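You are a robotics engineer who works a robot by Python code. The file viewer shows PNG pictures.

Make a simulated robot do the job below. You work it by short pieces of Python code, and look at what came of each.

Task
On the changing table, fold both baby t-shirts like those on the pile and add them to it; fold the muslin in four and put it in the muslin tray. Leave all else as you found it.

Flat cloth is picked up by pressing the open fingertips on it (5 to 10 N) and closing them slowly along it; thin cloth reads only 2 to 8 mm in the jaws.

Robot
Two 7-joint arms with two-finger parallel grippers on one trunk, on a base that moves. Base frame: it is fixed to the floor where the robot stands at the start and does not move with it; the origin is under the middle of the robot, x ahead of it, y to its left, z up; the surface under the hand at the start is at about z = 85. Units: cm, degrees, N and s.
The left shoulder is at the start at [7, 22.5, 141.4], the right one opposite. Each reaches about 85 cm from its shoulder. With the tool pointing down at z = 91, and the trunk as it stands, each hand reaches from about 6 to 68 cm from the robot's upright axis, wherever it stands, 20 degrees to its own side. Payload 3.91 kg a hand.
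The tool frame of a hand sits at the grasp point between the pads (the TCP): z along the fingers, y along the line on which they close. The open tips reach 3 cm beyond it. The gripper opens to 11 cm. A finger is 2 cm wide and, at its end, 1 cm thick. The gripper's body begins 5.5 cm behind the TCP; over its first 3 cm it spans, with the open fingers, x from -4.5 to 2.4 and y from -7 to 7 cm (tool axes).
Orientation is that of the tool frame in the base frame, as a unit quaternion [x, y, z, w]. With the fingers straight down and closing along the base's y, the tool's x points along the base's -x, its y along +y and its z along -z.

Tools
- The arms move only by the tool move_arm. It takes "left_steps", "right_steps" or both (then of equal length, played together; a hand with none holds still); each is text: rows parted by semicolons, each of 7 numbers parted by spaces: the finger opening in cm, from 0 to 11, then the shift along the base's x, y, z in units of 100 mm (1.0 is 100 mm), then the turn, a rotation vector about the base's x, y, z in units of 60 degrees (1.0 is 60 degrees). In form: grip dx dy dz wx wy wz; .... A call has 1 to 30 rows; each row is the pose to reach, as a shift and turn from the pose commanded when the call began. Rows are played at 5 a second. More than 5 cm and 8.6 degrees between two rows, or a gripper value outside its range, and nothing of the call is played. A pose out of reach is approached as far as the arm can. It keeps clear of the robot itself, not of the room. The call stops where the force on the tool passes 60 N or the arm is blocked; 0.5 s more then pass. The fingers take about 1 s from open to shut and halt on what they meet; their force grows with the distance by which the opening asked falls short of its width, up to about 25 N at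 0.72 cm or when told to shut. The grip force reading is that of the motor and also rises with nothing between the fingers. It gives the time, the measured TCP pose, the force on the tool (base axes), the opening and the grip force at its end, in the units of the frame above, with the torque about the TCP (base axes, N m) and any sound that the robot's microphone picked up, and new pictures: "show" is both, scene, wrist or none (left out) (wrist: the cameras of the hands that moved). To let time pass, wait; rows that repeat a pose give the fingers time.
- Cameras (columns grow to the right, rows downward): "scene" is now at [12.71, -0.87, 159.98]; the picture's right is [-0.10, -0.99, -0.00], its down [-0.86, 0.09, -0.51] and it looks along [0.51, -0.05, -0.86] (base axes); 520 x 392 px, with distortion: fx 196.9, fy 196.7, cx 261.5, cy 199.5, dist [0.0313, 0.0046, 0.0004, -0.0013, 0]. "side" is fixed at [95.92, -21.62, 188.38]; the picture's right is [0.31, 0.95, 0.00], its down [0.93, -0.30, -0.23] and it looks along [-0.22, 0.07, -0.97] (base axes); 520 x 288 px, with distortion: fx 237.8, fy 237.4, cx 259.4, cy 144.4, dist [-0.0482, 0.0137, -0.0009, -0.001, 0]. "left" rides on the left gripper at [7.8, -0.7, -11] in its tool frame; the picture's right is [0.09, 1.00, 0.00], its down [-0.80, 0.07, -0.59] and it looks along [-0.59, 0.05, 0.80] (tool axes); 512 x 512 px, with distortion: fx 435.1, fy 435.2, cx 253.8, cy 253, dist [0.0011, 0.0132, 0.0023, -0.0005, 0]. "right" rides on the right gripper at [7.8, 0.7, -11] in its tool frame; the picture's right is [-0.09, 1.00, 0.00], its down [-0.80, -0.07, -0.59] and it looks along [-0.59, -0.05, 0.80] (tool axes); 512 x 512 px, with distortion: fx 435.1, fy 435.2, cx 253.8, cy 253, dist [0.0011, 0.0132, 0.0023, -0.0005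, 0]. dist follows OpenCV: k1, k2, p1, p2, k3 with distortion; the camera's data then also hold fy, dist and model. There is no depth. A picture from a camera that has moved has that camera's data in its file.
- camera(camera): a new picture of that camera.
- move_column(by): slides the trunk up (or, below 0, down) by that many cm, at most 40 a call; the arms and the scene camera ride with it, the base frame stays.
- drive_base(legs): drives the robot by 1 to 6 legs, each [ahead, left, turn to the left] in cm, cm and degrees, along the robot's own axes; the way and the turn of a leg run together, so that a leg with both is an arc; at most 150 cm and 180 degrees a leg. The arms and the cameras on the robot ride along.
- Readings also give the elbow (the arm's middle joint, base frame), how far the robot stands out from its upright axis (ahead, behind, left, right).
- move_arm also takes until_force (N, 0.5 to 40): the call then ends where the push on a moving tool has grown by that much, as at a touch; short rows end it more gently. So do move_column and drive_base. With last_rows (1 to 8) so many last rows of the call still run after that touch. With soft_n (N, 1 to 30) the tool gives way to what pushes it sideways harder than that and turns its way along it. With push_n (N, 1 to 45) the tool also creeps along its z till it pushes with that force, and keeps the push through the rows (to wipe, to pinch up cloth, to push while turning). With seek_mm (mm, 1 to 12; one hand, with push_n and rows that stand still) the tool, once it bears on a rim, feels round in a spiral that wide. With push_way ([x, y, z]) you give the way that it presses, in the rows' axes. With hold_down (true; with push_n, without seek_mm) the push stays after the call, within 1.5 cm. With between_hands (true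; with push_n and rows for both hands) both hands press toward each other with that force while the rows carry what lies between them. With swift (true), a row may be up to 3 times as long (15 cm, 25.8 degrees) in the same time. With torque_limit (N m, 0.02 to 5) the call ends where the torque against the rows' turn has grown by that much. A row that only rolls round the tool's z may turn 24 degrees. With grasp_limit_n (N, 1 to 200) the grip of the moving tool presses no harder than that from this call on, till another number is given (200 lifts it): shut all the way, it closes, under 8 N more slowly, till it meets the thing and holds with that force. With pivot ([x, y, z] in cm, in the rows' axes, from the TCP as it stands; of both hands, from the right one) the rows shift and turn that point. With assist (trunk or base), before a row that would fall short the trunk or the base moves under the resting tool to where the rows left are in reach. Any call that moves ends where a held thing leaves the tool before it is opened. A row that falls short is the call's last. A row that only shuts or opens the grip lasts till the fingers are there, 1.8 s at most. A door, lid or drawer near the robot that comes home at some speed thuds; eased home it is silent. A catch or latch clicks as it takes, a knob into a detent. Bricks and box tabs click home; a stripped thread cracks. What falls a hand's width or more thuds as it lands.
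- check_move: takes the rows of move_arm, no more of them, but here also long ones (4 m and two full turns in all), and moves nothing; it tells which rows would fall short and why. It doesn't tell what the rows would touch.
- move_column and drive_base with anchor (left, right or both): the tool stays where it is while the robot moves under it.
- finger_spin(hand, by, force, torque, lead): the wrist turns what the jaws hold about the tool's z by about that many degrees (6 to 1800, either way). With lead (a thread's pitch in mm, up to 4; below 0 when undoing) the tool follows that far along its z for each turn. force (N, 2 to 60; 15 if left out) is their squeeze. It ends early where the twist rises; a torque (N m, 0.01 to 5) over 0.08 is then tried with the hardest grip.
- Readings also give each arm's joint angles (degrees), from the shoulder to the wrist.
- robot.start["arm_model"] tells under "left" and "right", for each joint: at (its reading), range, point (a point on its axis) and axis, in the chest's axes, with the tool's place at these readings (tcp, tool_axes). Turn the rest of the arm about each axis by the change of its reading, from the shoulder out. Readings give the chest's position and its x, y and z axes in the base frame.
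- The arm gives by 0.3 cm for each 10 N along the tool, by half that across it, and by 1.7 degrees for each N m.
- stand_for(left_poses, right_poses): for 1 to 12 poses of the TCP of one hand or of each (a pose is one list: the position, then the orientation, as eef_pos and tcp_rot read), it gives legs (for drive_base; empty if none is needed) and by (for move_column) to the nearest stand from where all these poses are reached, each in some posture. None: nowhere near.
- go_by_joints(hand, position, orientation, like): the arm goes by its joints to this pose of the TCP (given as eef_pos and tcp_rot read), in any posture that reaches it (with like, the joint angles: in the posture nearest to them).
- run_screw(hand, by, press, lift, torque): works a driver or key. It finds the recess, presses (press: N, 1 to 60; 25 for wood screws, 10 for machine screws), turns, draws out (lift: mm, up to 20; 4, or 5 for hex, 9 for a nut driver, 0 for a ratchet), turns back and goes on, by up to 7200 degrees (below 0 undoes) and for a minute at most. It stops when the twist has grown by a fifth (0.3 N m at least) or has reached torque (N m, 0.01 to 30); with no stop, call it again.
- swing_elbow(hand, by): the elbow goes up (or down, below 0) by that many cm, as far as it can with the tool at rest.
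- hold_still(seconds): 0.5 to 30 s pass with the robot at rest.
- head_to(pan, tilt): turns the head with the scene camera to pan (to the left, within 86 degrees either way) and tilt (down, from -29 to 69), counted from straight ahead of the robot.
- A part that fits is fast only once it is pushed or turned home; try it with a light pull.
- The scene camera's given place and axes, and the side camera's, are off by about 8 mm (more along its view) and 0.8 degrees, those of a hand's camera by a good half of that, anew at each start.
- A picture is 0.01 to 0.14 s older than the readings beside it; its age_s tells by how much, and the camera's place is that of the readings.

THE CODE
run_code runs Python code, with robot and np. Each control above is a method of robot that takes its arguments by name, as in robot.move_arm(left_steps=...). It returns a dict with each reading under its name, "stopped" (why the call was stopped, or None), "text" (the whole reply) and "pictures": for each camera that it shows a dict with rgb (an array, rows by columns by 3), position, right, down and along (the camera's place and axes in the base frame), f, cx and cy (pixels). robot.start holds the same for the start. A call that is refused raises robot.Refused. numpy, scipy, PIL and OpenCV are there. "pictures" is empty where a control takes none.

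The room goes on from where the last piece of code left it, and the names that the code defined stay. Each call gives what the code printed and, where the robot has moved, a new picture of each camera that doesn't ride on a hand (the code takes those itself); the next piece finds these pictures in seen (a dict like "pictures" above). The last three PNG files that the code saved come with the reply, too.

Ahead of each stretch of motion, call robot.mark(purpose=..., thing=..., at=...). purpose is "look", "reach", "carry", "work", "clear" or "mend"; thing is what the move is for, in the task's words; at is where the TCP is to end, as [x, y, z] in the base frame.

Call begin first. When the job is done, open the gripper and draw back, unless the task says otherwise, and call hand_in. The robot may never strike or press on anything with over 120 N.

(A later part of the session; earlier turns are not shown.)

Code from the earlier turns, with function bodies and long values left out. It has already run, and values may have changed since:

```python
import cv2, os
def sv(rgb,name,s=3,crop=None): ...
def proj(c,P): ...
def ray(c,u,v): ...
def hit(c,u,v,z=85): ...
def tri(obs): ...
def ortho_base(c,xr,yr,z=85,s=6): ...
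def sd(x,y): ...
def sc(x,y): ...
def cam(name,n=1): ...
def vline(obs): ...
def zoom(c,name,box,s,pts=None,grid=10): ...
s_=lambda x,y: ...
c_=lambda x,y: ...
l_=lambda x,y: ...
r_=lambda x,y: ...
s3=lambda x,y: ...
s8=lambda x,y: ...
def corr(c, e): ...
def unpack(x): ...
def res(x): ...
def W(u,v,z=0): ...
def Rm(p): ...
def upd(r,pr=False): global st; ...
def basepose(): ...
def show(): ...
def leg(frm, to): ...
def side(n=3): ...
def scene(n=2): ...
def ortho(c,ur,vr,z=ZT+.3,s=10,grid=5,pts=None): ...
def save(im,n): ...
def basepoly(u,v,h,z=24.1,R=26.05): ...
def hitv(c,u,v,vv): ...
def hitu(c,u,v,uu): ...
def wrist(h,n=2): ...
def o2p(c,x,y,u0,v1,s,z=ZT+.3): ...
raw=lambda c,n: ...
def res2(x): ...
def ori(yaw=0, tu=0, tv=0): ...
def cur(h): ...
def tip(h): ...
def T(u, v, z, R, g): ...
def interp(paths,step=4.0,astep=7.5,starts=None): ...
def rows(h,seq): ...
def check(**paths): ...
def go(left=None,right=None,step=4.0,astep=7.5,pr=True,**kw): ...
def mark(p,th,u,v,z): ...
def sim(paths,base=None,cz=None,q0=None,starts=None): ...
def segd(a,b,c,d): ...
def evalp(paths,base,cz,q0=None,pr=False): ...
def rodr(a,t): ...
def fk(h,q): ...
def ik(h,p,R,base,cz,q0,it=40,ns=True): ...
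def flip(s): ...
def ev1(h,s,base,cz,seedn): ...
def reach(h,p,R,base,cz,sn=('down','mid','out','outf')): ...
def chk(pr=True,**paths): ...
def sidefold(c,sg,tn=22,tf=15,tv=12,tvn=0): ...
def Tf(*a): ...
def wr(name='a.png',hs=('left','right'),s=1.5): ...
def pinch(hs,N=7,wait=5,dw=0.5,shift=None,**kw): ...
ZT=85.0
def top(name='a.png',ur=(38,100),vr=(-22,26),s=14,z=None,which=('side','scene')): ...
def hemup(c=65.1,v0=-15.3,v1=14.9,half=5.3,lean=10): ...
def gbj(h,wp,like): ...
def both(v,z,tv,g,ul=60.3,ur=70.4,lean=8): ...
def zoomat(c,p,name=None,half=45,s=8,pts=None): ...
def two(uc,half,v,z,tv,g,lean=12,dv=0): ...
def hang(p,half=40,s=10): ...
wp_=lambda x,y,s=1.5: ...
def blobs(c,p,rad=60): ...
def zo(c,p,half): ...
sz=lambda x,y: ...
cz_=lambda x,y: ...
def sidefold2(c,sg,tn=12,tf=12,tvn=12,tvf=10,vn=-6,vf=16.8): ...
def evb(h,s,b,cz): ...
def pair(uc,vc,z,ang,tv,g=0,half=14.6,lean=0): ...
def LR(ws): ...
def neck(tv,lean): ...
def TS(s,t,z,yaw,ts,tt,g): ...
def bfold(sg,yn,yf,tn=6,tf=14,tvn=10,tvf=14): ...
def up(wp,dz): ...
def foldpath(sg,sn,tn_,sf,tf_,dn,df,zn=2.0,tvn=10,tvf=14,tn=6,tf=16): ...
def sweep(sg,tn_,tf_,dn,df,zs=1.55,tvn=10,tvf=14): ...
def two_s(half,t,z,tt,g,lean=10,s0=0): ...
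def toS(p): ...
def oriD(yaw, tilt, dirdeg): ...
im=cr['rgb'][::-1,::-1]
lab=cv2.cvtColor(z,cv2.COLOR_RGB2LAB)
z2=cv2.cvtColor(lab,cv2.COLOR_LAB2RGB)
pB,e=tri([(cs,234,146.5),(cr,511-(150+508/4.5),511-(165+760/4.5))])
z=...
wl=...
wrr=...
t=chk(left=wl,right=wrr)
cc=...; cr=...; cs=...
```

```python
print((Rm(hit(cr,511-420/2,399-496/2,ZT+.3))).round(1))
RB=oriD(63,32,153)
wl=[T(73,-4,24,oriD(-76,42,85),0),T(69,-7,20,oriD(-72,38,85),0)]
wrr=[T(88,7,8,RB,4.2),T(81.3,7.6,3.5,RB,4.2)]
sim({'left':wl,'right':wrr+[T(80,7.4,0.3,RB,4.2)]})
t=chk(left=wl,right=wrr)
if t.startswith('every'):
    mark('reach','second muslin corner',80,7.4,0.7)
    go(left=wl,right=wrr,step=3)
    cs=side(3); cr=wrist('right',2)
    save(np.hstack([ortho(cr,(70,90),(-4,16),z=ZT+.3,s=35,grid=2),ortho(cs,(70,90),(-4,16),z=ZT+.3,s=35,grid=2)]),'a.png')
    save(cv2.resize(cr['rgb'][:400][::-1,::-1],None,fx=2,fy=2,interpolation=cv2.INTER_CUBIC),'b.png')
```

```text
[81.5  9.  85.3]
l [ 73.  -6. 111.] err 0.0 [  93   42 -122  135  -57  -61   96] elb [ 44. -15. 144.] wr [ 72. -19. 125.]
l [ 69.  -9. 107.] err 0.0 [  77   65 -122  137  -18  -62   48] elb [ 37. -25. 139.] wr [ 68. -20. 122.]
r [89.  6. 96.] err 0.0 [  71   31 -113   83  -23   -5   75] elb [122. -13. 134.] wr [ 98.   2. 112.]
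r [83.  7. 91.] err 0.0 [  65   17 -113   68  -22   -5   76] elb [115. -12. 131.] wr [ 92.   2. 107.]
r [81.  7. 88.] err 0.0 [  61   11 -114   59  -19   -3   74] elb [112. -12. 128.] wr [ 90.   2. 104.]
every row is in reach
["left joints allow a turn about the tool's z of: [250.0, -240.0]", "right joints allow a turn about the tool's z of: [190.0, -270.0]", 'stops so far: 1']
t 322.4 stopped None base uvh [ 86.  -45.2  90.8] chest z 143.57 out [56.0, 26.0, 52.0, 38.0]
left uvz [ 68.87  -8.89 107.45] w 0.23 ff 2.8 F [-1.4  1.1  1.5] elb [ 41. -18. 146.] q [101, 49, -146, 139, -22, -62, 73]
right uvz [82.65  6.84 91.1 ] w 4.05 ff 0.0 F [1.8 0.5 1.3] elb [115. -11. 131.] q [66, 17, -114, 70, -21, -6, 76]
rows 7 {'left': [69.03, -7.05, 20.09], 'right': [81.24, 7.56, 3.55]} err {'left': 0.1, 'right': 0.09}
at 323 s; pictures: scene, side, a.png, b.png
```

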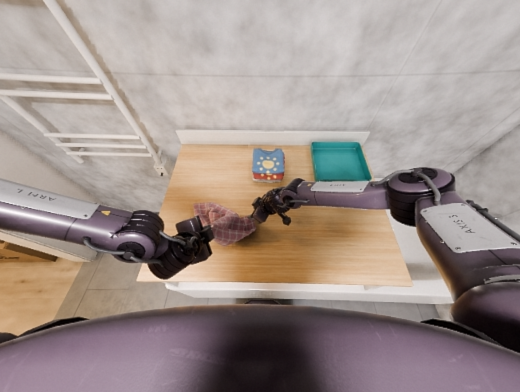

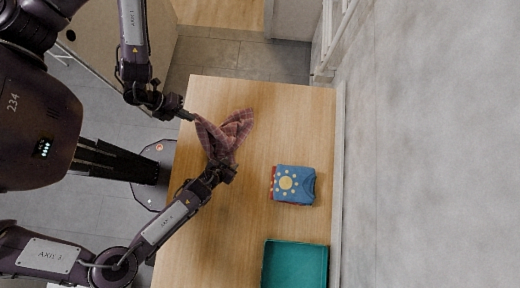

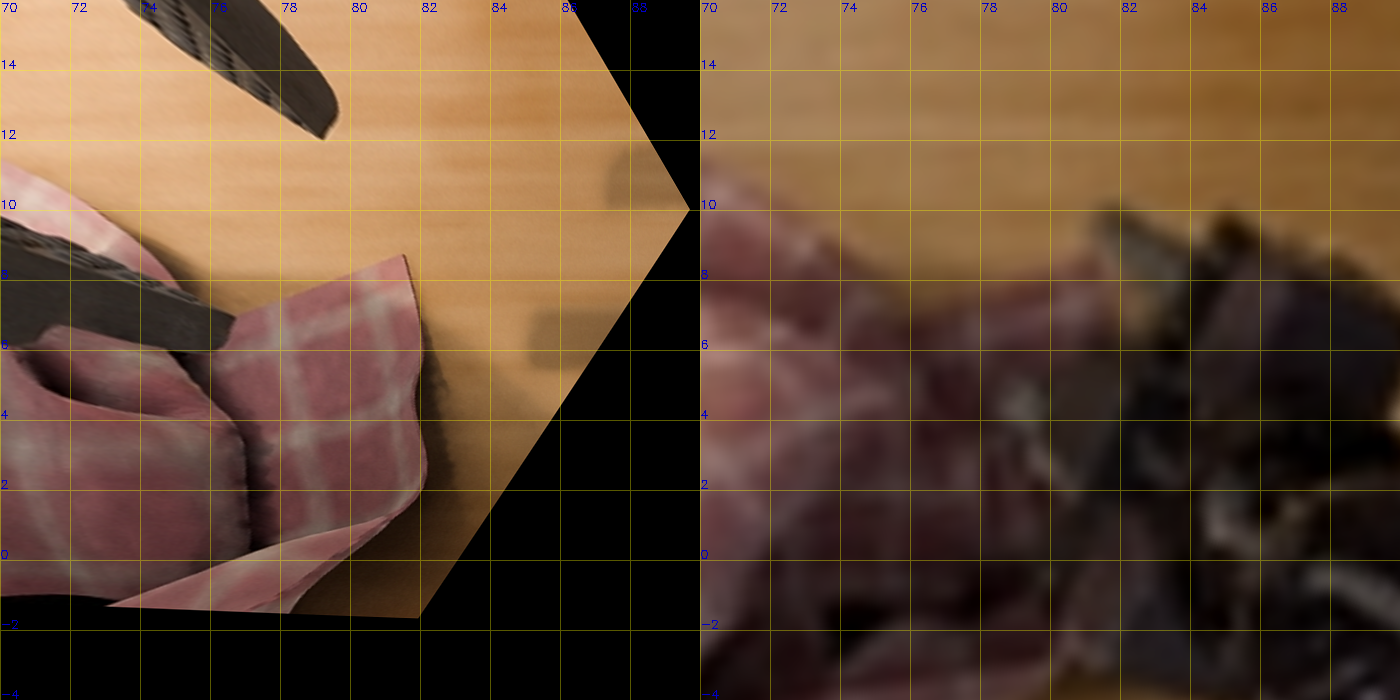

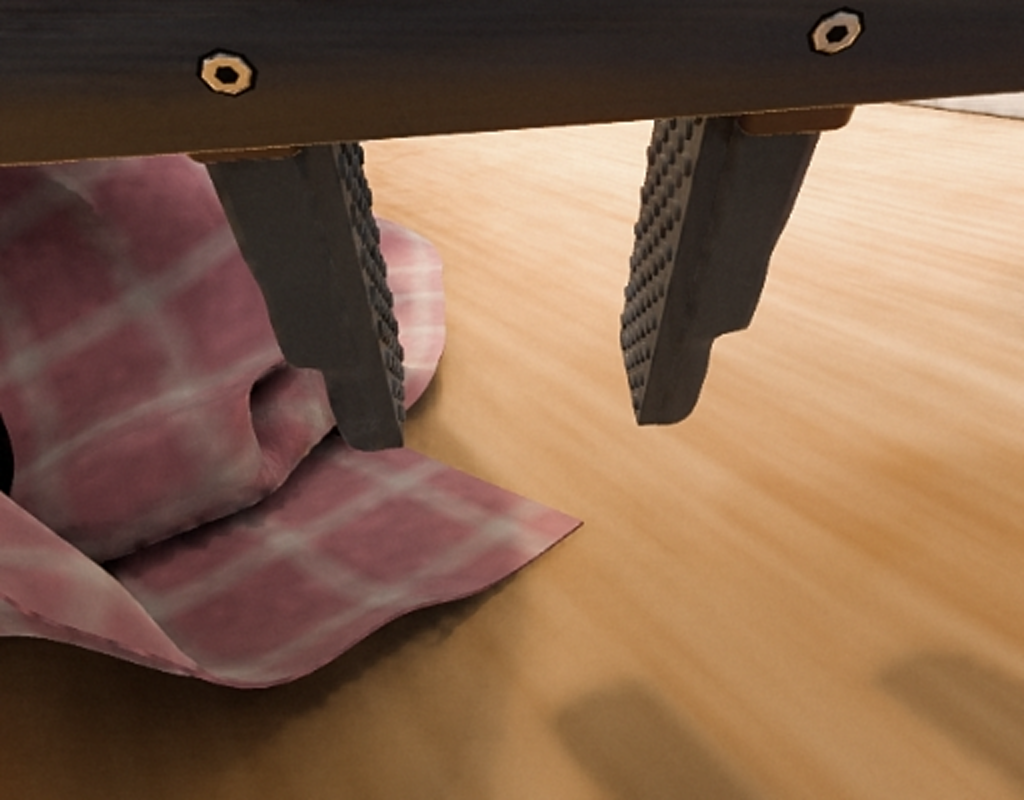

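```python
go(right=[T(80.3,7.3,1.0,RB,4.2)],step=1.5)
d=np.array([np.cos(np.radians(243)),np.sin(np.radians(243)),0])
pinch(['right'],N=7,wait=4,dw=0.4,shift={'right':d*1.4})
cr=wrist('right',2)
save(cv2.resize(cr['rgb'][:400][::-1,::-1],None,fx=2,fy=2,interpolation=cv2.INTER_CUBIC),'b.png')
```

```text
["right joints allow a turn about the tool's z of: [190.0, -270.0]", 'stops so far: 1']
t 324.0 stopped None base uvh [ 86.  -45.2  90.8] chest z 143.57 out [56.0, 26.0, 52.0, 36.0]
left uvz [ 68.86  -8.9  107.44] w 0.23 ff 2.3 F [-1.6  0.1  1.6] elb [ 41. -18. 146.] q [101, 49, -146, 139, -23, -62, 73]
right uvz [81.73  6.6  88.57] w 4.05 ff 0.1 F [ 1.4 -0.   2. ] elb [113. -12. 129.] q [62, 14, -114, 64, -20, -5, 75]
rows 2 {'right': [80.32, 7.32, 1.02]} err {'right': 0.03}
["right joints allow a turn about the tool's z of: [190.0, -270.0]", 'stops so far: 1']
t 327.5 stopped None base uvh [ 86.  -45.2  90.8] chest z 143.57 out [55.0, 26.0, 52.0, 35.0]
left uvz [ 68.88  -8.91 107.45] w 0.23 ff 3.1 F [-1.7  0.1  1.6] elb [ 41. -18. 146.] q [101, 49, -146, 139, -23, -62, 73]
right uvz [80.77  5.58 88.23] w 0.16 ff 15.4 F [3.3 1.9 6.6] elb [113. -12. 128.] q [61, 13, -114, 65, -19, -7, 75]
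{'right': [79.37, 6.31, 0.68]}
at 328 s; pictures: scene, side, b.png
```

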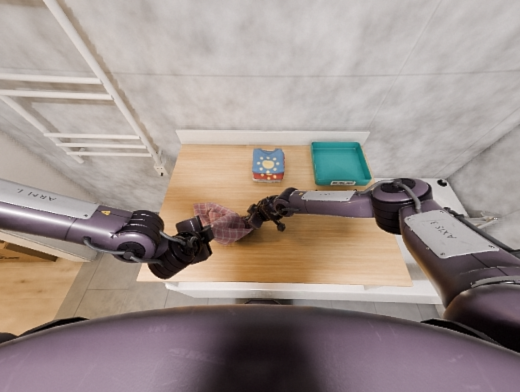

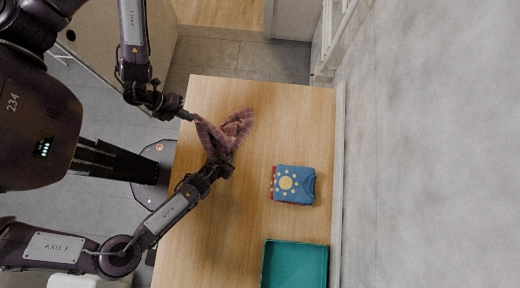

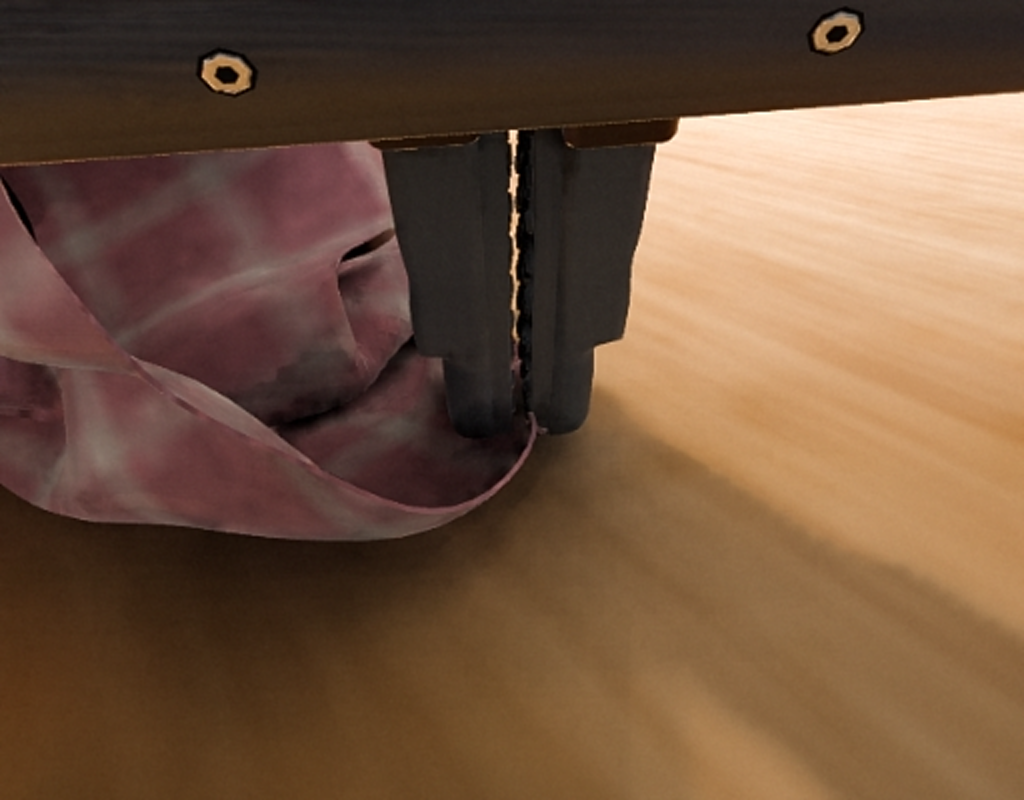

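```python
wl=[T(69,-6.5,21,oriD(-68,38,85),0),T(69,-4,25,oriD(-55,36,85),0),T(70,0,32,oriD(-35,36,85),0),T(71.5,4,41,oriD(-15,38,85),0)]
wrr=[T(81,6.5,3,RB,0),T(90,7,13,oriD(55,30,140),0),T(98,7,27,oriD(35,32,115),0),T(101.5,7,41,oriD(15,38,95),0)]
print([round(float(np.linalg.norm((a[0]+a[1].apply([0,0,3]))-(b[0]+b[1].apply([0,0,3])))),1) for a,b in zip(wl,wrr)])
sim({'left':wl,'right':wrr})
t=chk(left=wl,right=wrr)
```

```text
[25.2, 26.6, 29.3, 30.1]
l [ 69.  -8. 108.] err 0.0 [  82   63 -122  138  -28  -61   63] elb [ 37. -24. 140.] wr [ 68. -20. 123.]
l [ 69.  -6. 112.] err 0.0 [  81   60 -103  138  -60  -52   99] elb [ 38. -23. 140.] wr [ 68. -17. 128.]
l [ 70.  -2. 119.] err 0.0 [ 116   49 -122  136  -61  -32  136] elb [ 42. -19. 152.] wr [ 69. -13. 135.]
l [ 71.   2. 128.] err 0.0 [ 131   44 -120  132  -63  -15  158] elb [ 44. -21. 158.] wr [ 70.  -9. 143.]
r [82.  6. 91.] err 0.0 [  64   17 -113   69  -21   -6   75] elb [115. -12. 130.] wr [ 91.   1. 107.]
r [ 91.   6. 101.] err 0.0 [  75   37 -110   95  -31  -16   84] elb [124. -13. 137.] wr [ 98.  -0. 117.]
r [ 99.   6. 115.] err 0.0 [  89   53 -102  117  -52  -25  111] elb [131. -18. 143.] wr [103.  -4. 131.]
r [102.   5. 128.] err 0.0 [ 130   48 -121  127  -62  -15  152] elb [129. -21. 157.] wr [103.  -6. 143.]
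every row is in reach
at 328 s; pictures: scene, side
```

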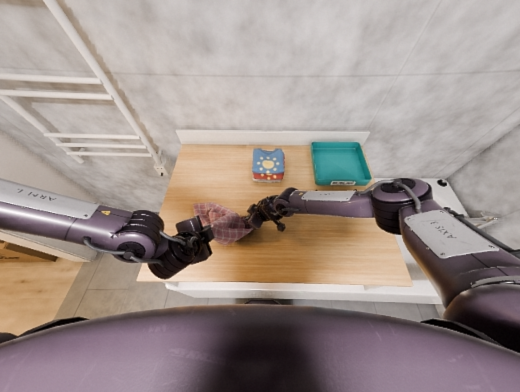

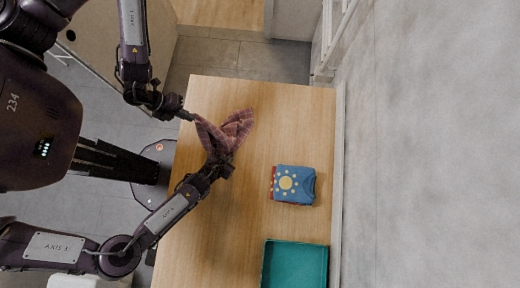

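```python
mark('work','muslin (spread it)',101.5,7,41)
go(left=wl,right=wrr,step=[1.5,3.5,3.5,3.5])
C3,S3,cl,cr=hang((86,6,108),half=70,s=5)
```

```text
["left joints allow a turn about the tool's z of: [310.0, -50.0]", "right joints allow a turn about the tool's z of: [80.0, -290.0]", 'stops so far: 1', 'stopped in row 10 (right hand): the held thing left the tool; the commanded pose is now the measured one']
t 329.9 stopped stopped in row 10 (right hand): the held thing left the tool; the commanded pose is now the measured one base uvh [ 86.  -45.2  90.8] chest z 143.69 out [53.0, 26.0, 53.0, 51.0]
left uvz [ 69.58  -2.94 117.27] w 0.23 ff 3.3 F [ 0.6 -0.7 -0.2] elb [ 40. -19. 146.] q [99, 54, -109, 138, -69, -40, 127]
right uvz [ 96.56   5.65 110.14] w 0.0 ff 5.5 F [ 1.3 -0.6  2. ] elb [130. -17. 141.] q [84, 50, -104, 113, -44, -25, 102]
rows 16 {'left': [69.73, -1.19, 29.84], 'right': [95.72, 6.95, 22.57]} err {'left': 12.34, 'right': 18.93}
at 331 s; pictures: scene, side, a.png, b.png
```

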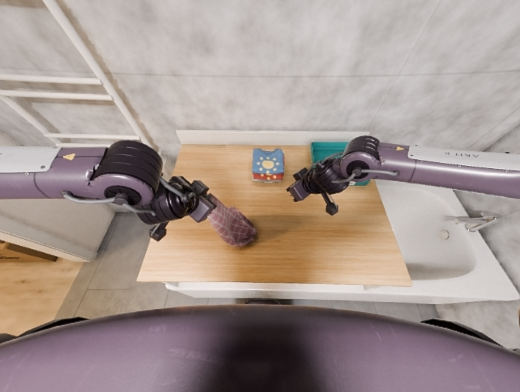

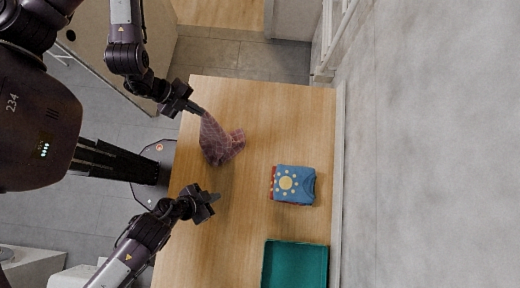

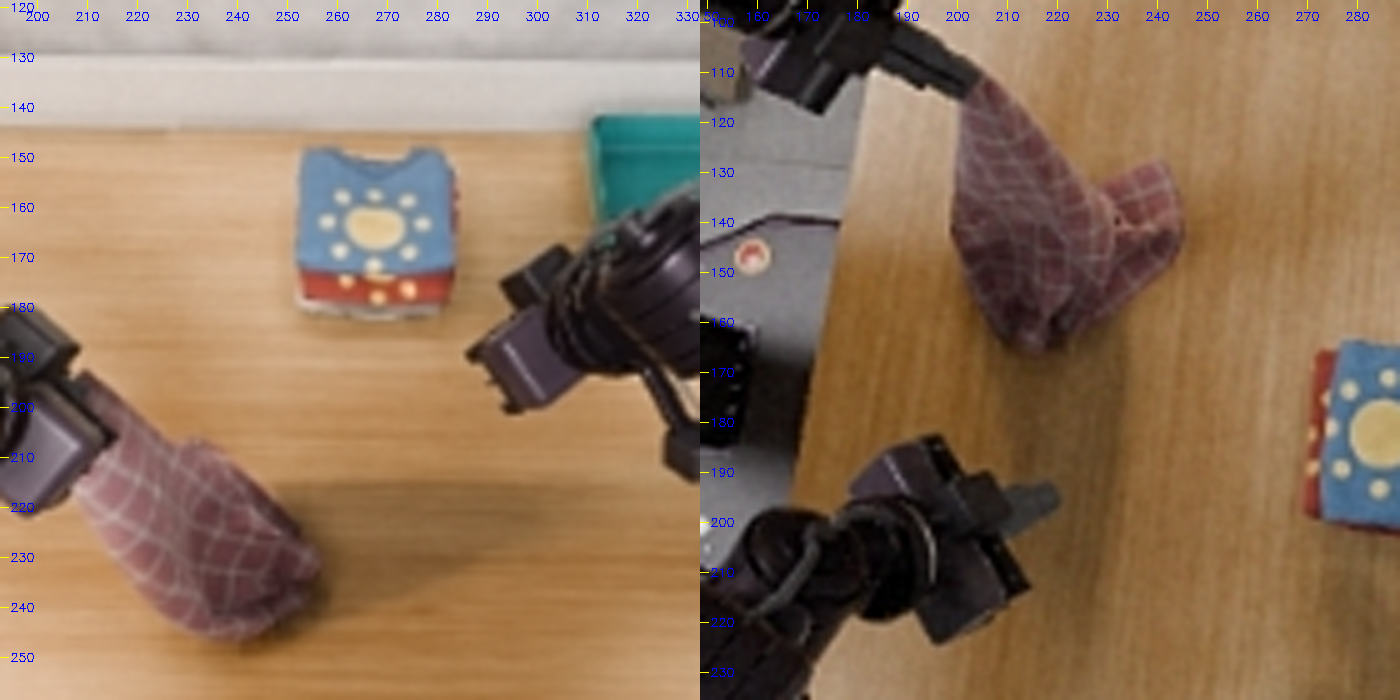

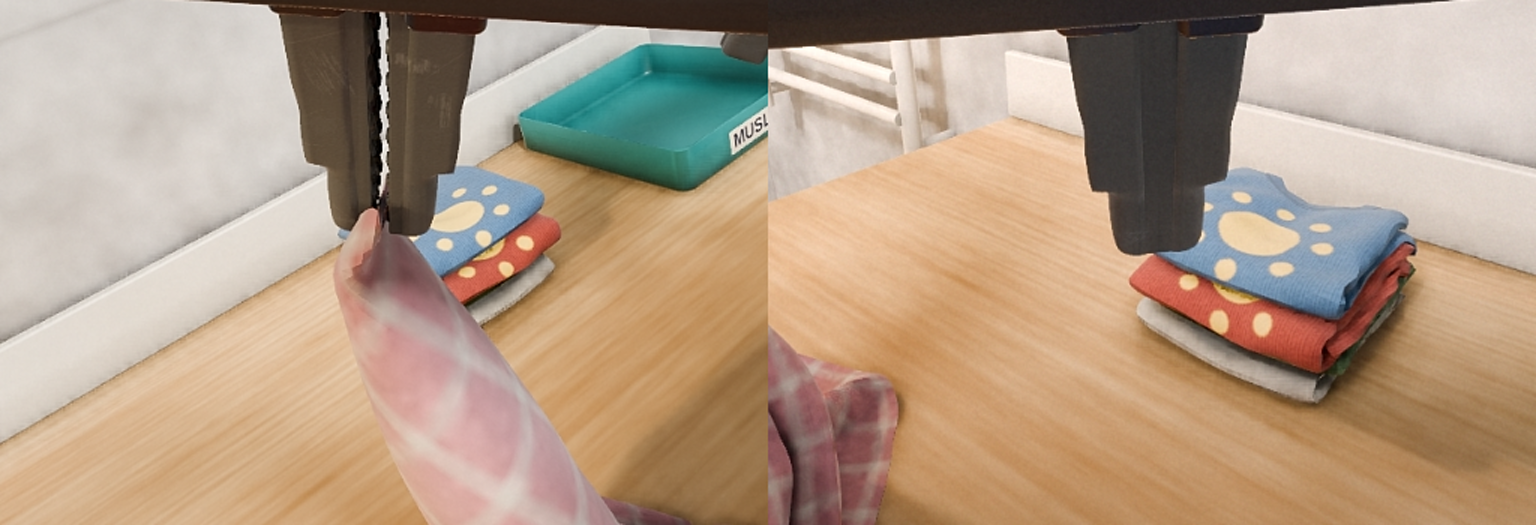

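```python
cs=side(8); cc=scene(8); cr=wrist('right',3); cl=wrist('left',3)
save(np.hstack([ortho(cs,(60,92),(-14,18),z=ZT+1,s=23),ortho(cc,(60,92),(-14,18),z=ZT+1,s=23)]),'a.png')
save(np.hstack([cv2.resize(c['rgb'][::-1,::-1],None,fx=1.5,fy=1.5,interpolation=cv2.INTER_CUBIC) for c in (cl,cr)]),'b.png')
```

```text
at 331 s; pictures: a.png, b.png
```

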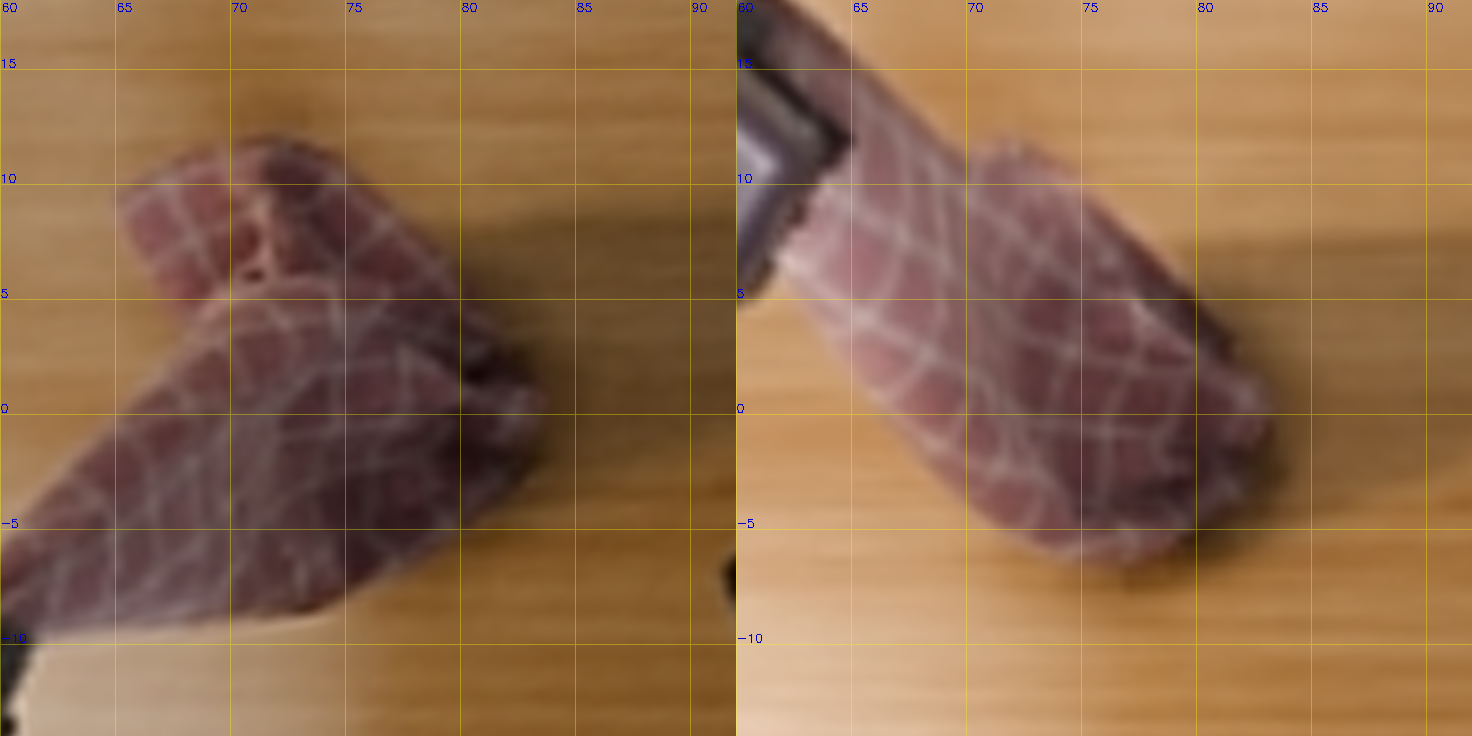

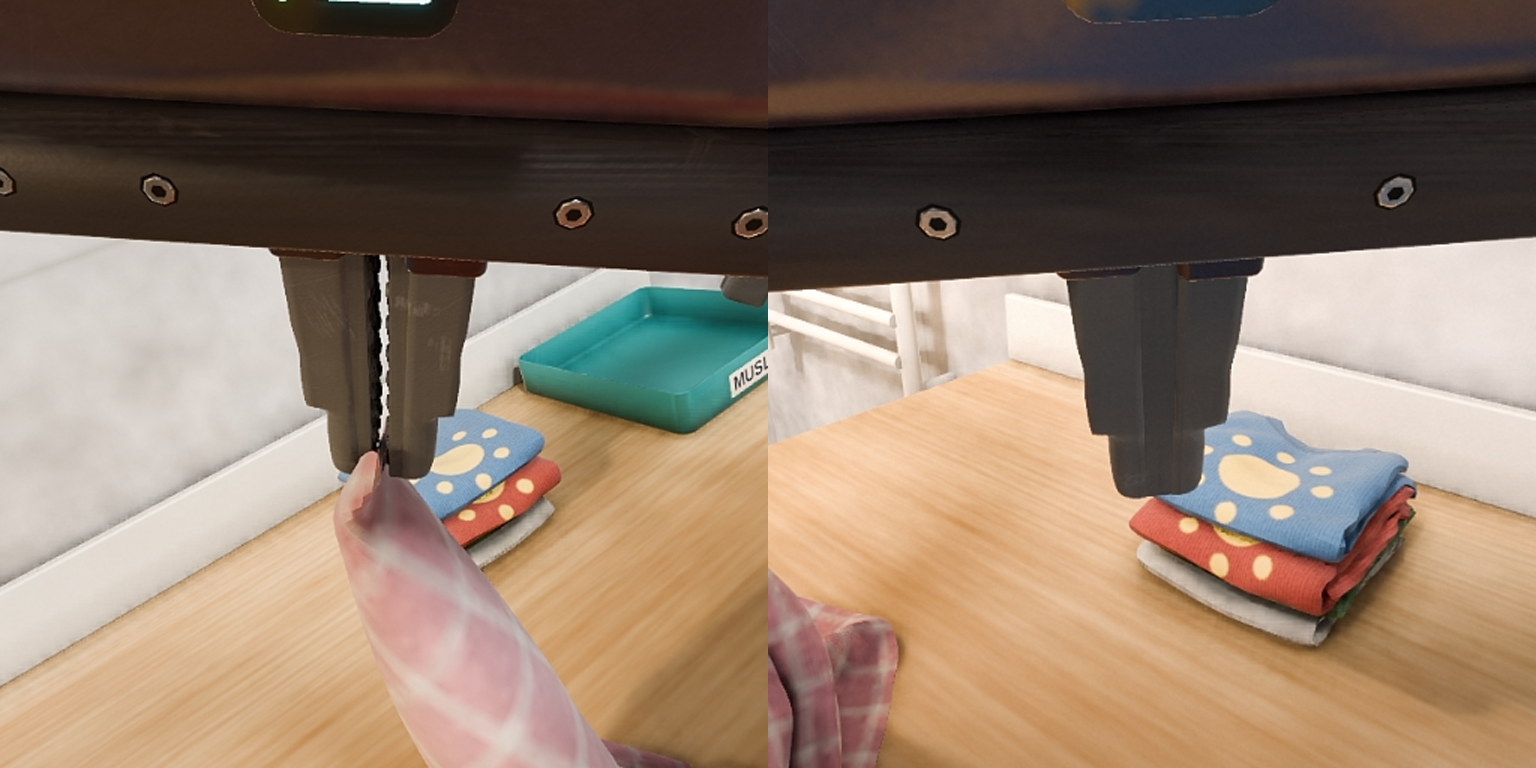

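```python
ws=[T(94,3,10,oriD(65,24,155),5.5)]
t=chk(right=ws)
if t.startswith('every'):
    mark('mend','second muslin corner',94,3,10)
    go(right=ws,step=3)
    cr=wrist('right',2)
    save(cv2.resize(cr['rgb'][:400][::-1,::-1],None,fx=2.5,fy=2.5,interpolation=cv2.INTER_CUBIC),'b.png')
```

```text
every row is in reach
["right joints allow a turn about the tool's z of: [110.0, -260.0]", 'stops so far: 1']
t 332.1 stopped None base uvh [ 86.  -45.2  90.8] chest z 143.66 out [52.0, 26.0, 53.0, 48.0]
left uvz [ 69.51  -2.89 117.26] w 0.23 ff 2.7 F [-0.1 -0.8  0.9] elb [ 40. -19. 146.] q [99, 54, -109, 138, -69, -40, 127]
right uvz [95.04  2.41 97.65] w 5.45 ff 0.1 F [ 1.9 -0.8  2. ] elb [126. -14. 137.] q [75, 41, -113, 96, -35, -9, 74]
rows 5 {'right': [93.93, 2.93, 9.91]} err {'right': 0.13}
at 332 s; pictures: scene, side, b.png
```

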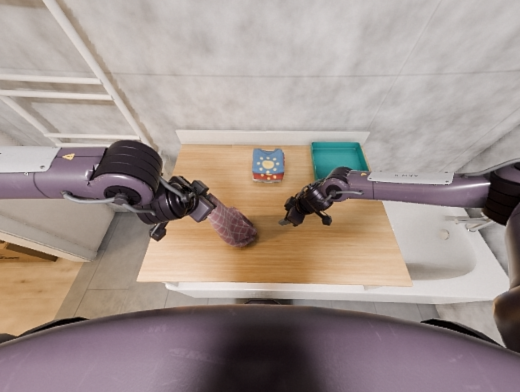

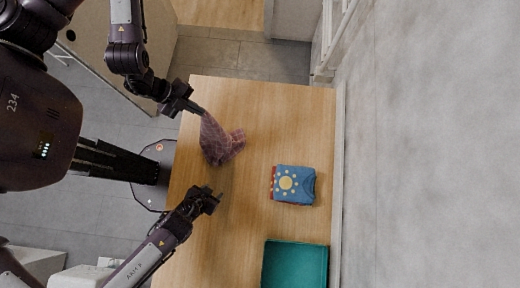

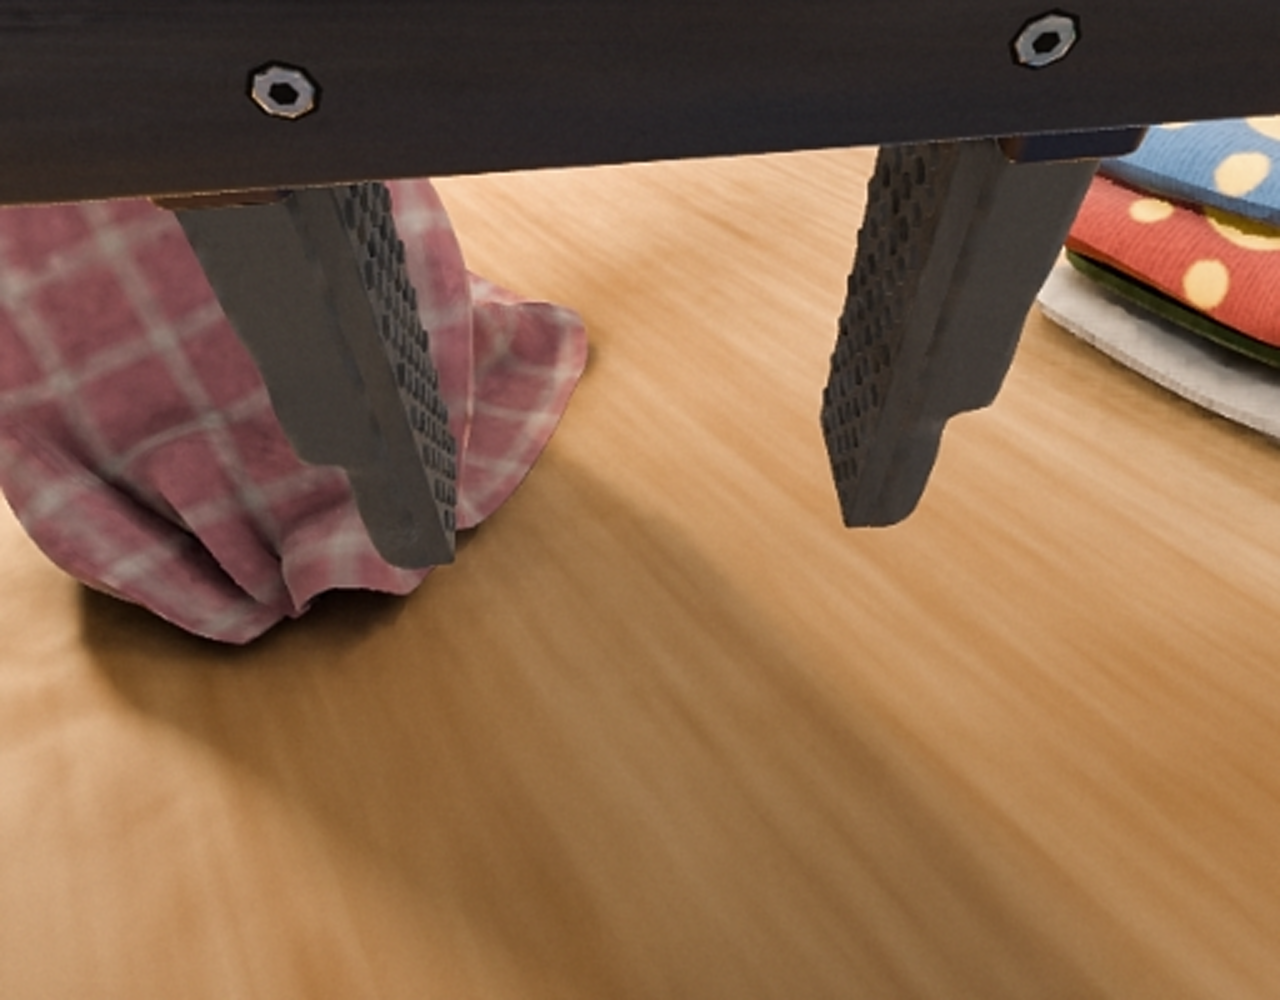

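```python
ws=[T(88.5,0.5,6,oriD(60,24,150),5.5)]
t=chk(right=ws)
if t.startswith('every'):
    go(right=ws,step=3)
    cr2=wrist('right',2)
    save(cv2.resize(cr2['rgb'][:400][::-1,::-1],None,fx=2.5,fy=2.5,interpolation=cv2.INTER_CUBIC),'b.png')
```

```text
every row is in reach
["right joints allow a turn about the tool's z of: [190.0, -270.0]", 'stops so far: 1']
t 333.3 stopped None base uvh [ 86.  -45.2  90.8] chest z 143.77 out [49.0, 26.0, 53.0, 44.0]
left uvz [ 69.49  -2.93 117.25] w 0.23 ff 3.1 F [0.7 0.1 2.3] elb [ 40. -19. 146.] q [99, 54, -109, 138, -68, -40, 127]
right uvz [89.56 -0.12 93.86] w 5.45 ff 0.0 F [2.3 0.1 1.9] elb [122. -13. 133.] q [68, 32, -113, 93, -31, -18, 81]
rows 3 {'right': [88.52, 0.51, 6.12]} err {'right': 0.12}
at 333 s; pictures: scene, side, b.png
```

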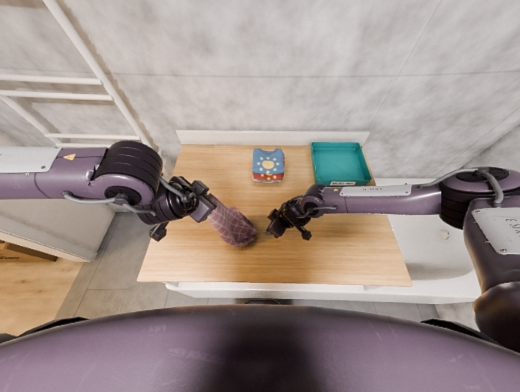

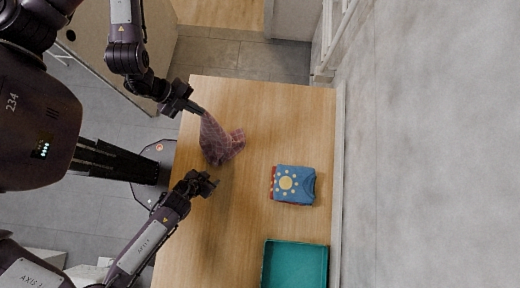

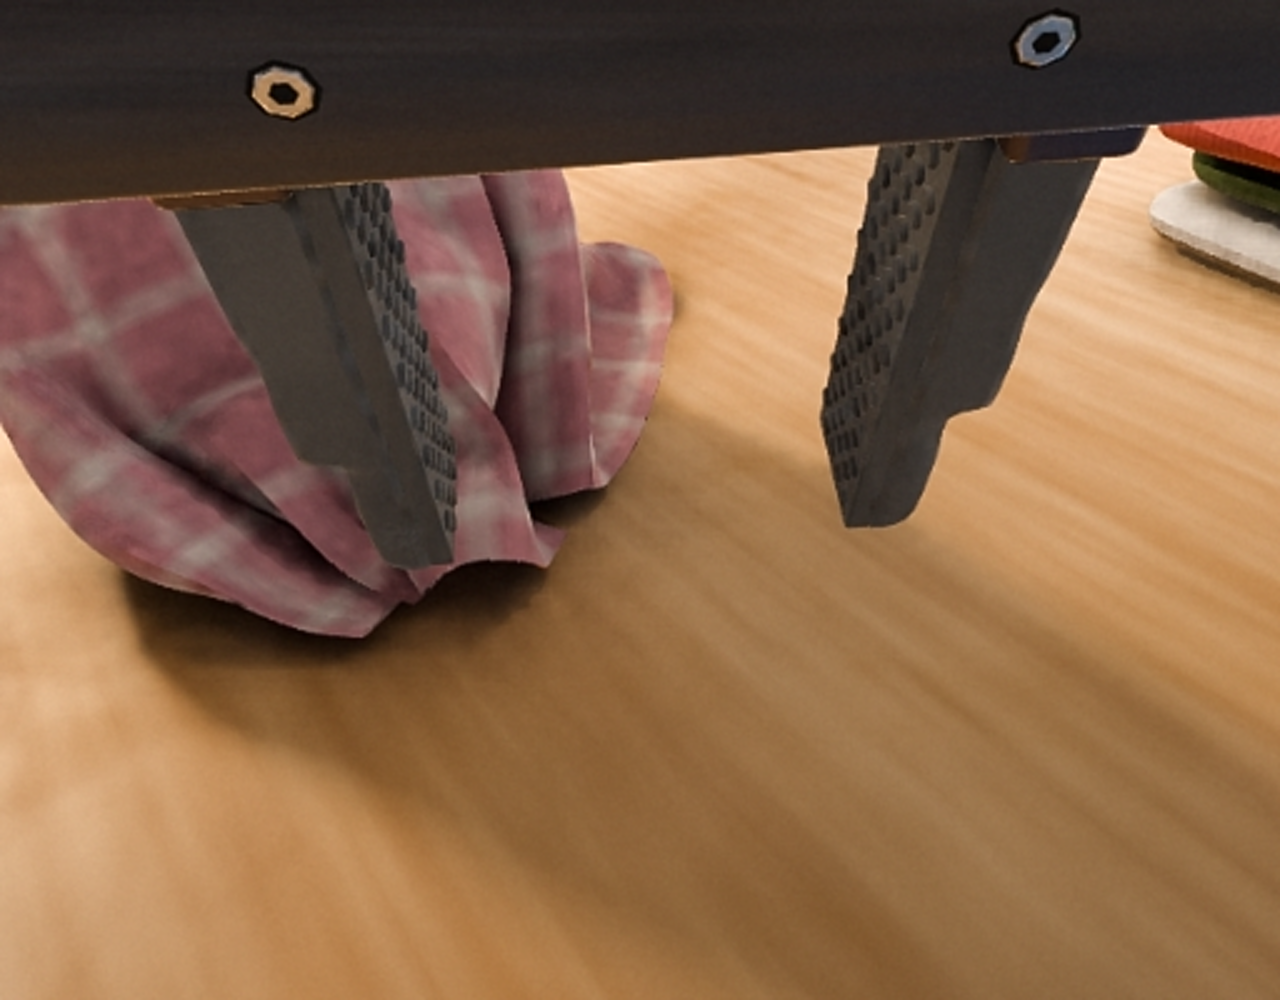

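```python
f25=lambda x,y:(511-x/2.5,399-y/2.5)
for nm,a,b in (('P1',(245,642),(365,637)),('P2',(300,612),(415,603)),('P3',(410,595),(550,568)),('P4',(467,529),(603,487)),('X',(50,385),(90,330))):
    p,e=tri([(cr,*f25(*a)),(cr2,*f25(*b))]); print(nm,(Rm(p)-[0,0,ZT]).round(1),np.round(e,2))
im=cr2['rgb'][:400][::-1,::-1]
z=cv2.resize(np.ascontiguousarray(im[70:280,110:290]),None,fx=5,fy=5,interpolation=cv2.INTER_CUBIC)
z=(255*(z/255.)**0.7).astype('uint8')
save(z,'b.png')
cs=side(8)
z=ortho(cs,(70,90),(-10,10),z=ZT+2,s=45,grid=2); z=(255*np.clip(z/255.*1.5,0,1)**0.8).astype('uint8'); save(z,'a.png')
```

```text
P1 [82.9 -2.5  0.7] [0.02 0.02]
P2 [81.6 -1.  -0.2] [0.02 0.02]
P3 [82.9  1.6  0.2] [0.04 0.04]
P4 [81.9  3.7  0.8] [0.05 0.05]
X [76.7 -5.   5.7] [0. 0.]
at 333 s; pictures: b.png, a.png
```

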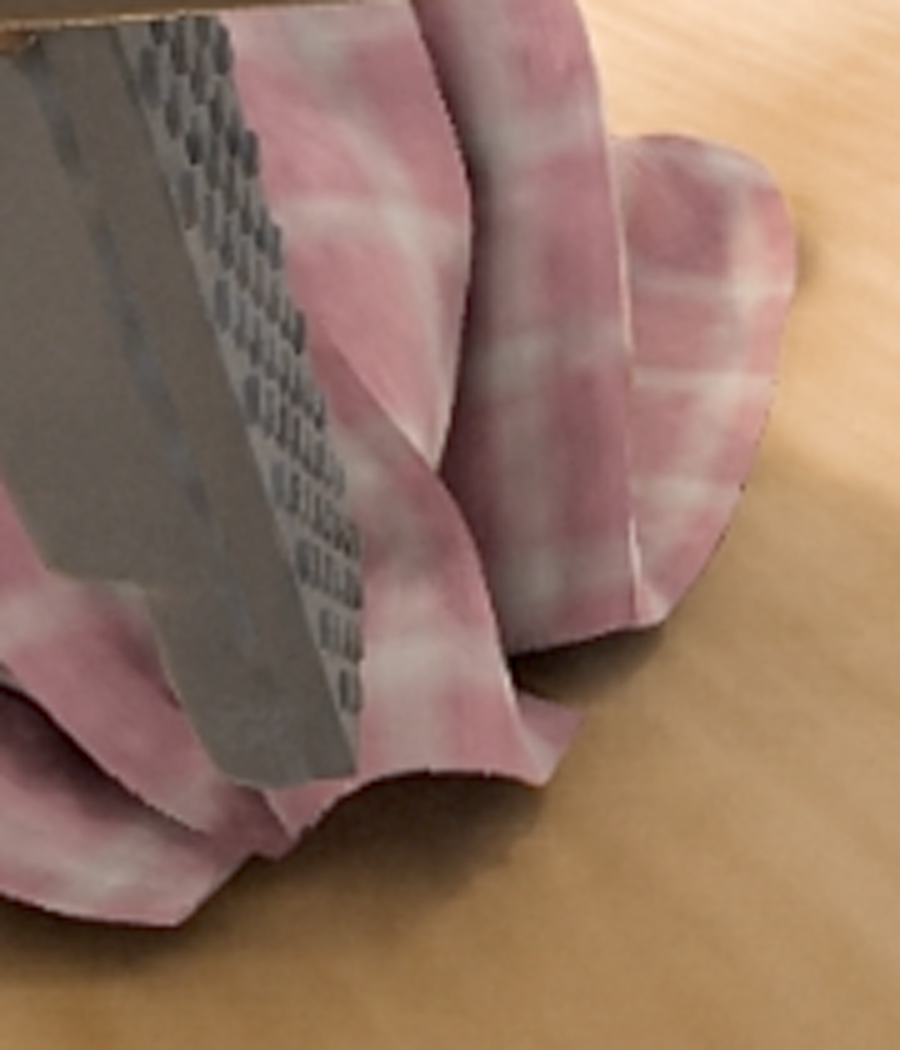

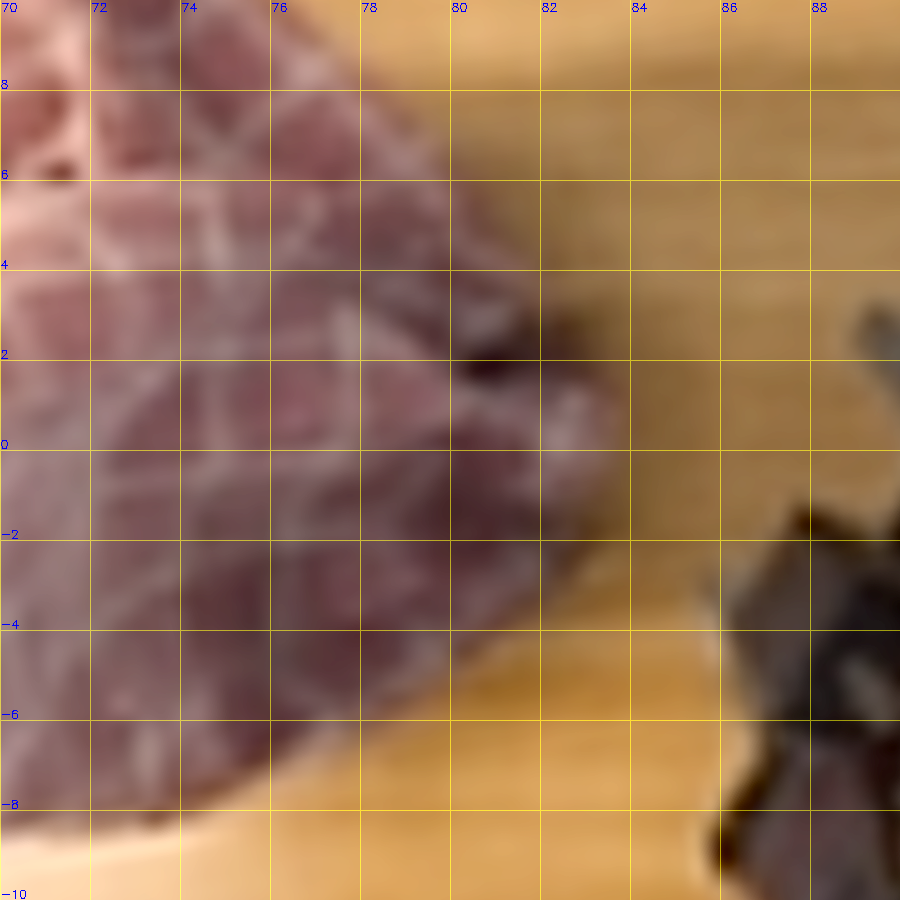

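```python
RB=oriD(65,37,155); a=RB.apply([0,0,1]); pB=np.array([81.4,0.75,0.95])
ws=[T(*(pB-3.5*a),RB,4.0),T(*pB,RB,4.0)]
t=chk(right=ws)
if t.startswith('every'):
    mark('mend','second muslin corner',*pB)
    go(right=ws,step=[2,1.2])
    cr2=wrist('right',2)
    save(cv2.resize(cr2['rgb'][:400][::-1,::-1],None,fx=2.5,fy=2.5,interpolation=cv2.INTER_CUBIC),'b.png')
```

```text
every row is in reach
["right joints allow a turn about the tool's z of: [200.0, -260.0]", 'stops so far: 1']
t 334.9 stopped None base uvh [ 86.  -45.2  90.8] chest z 143.66 out [49.0, 26.0, 53.0, 41.0]
left uvz [ 69.45  -2.93 117.26] w 0.23 ff 2.9 F [ 1.2 -0.2  1.4] elb [ 40. -19. 146.] q [99, 54, -109, 138, -69, -40, 127]
right uvz [8.299e+01 2.000e-02 8.831e+01] w 3.96 ff 0.1 F [ 2.  -2.2  1.9] elb [119. -14. 128.] q [58, 24, -115, 79, -10, -10, 68]
rows 6 {'right': [81.34, 0.78, 0.92]} err {'right': 0.06}
at 335 s; pictures: scene, side, b.png
```

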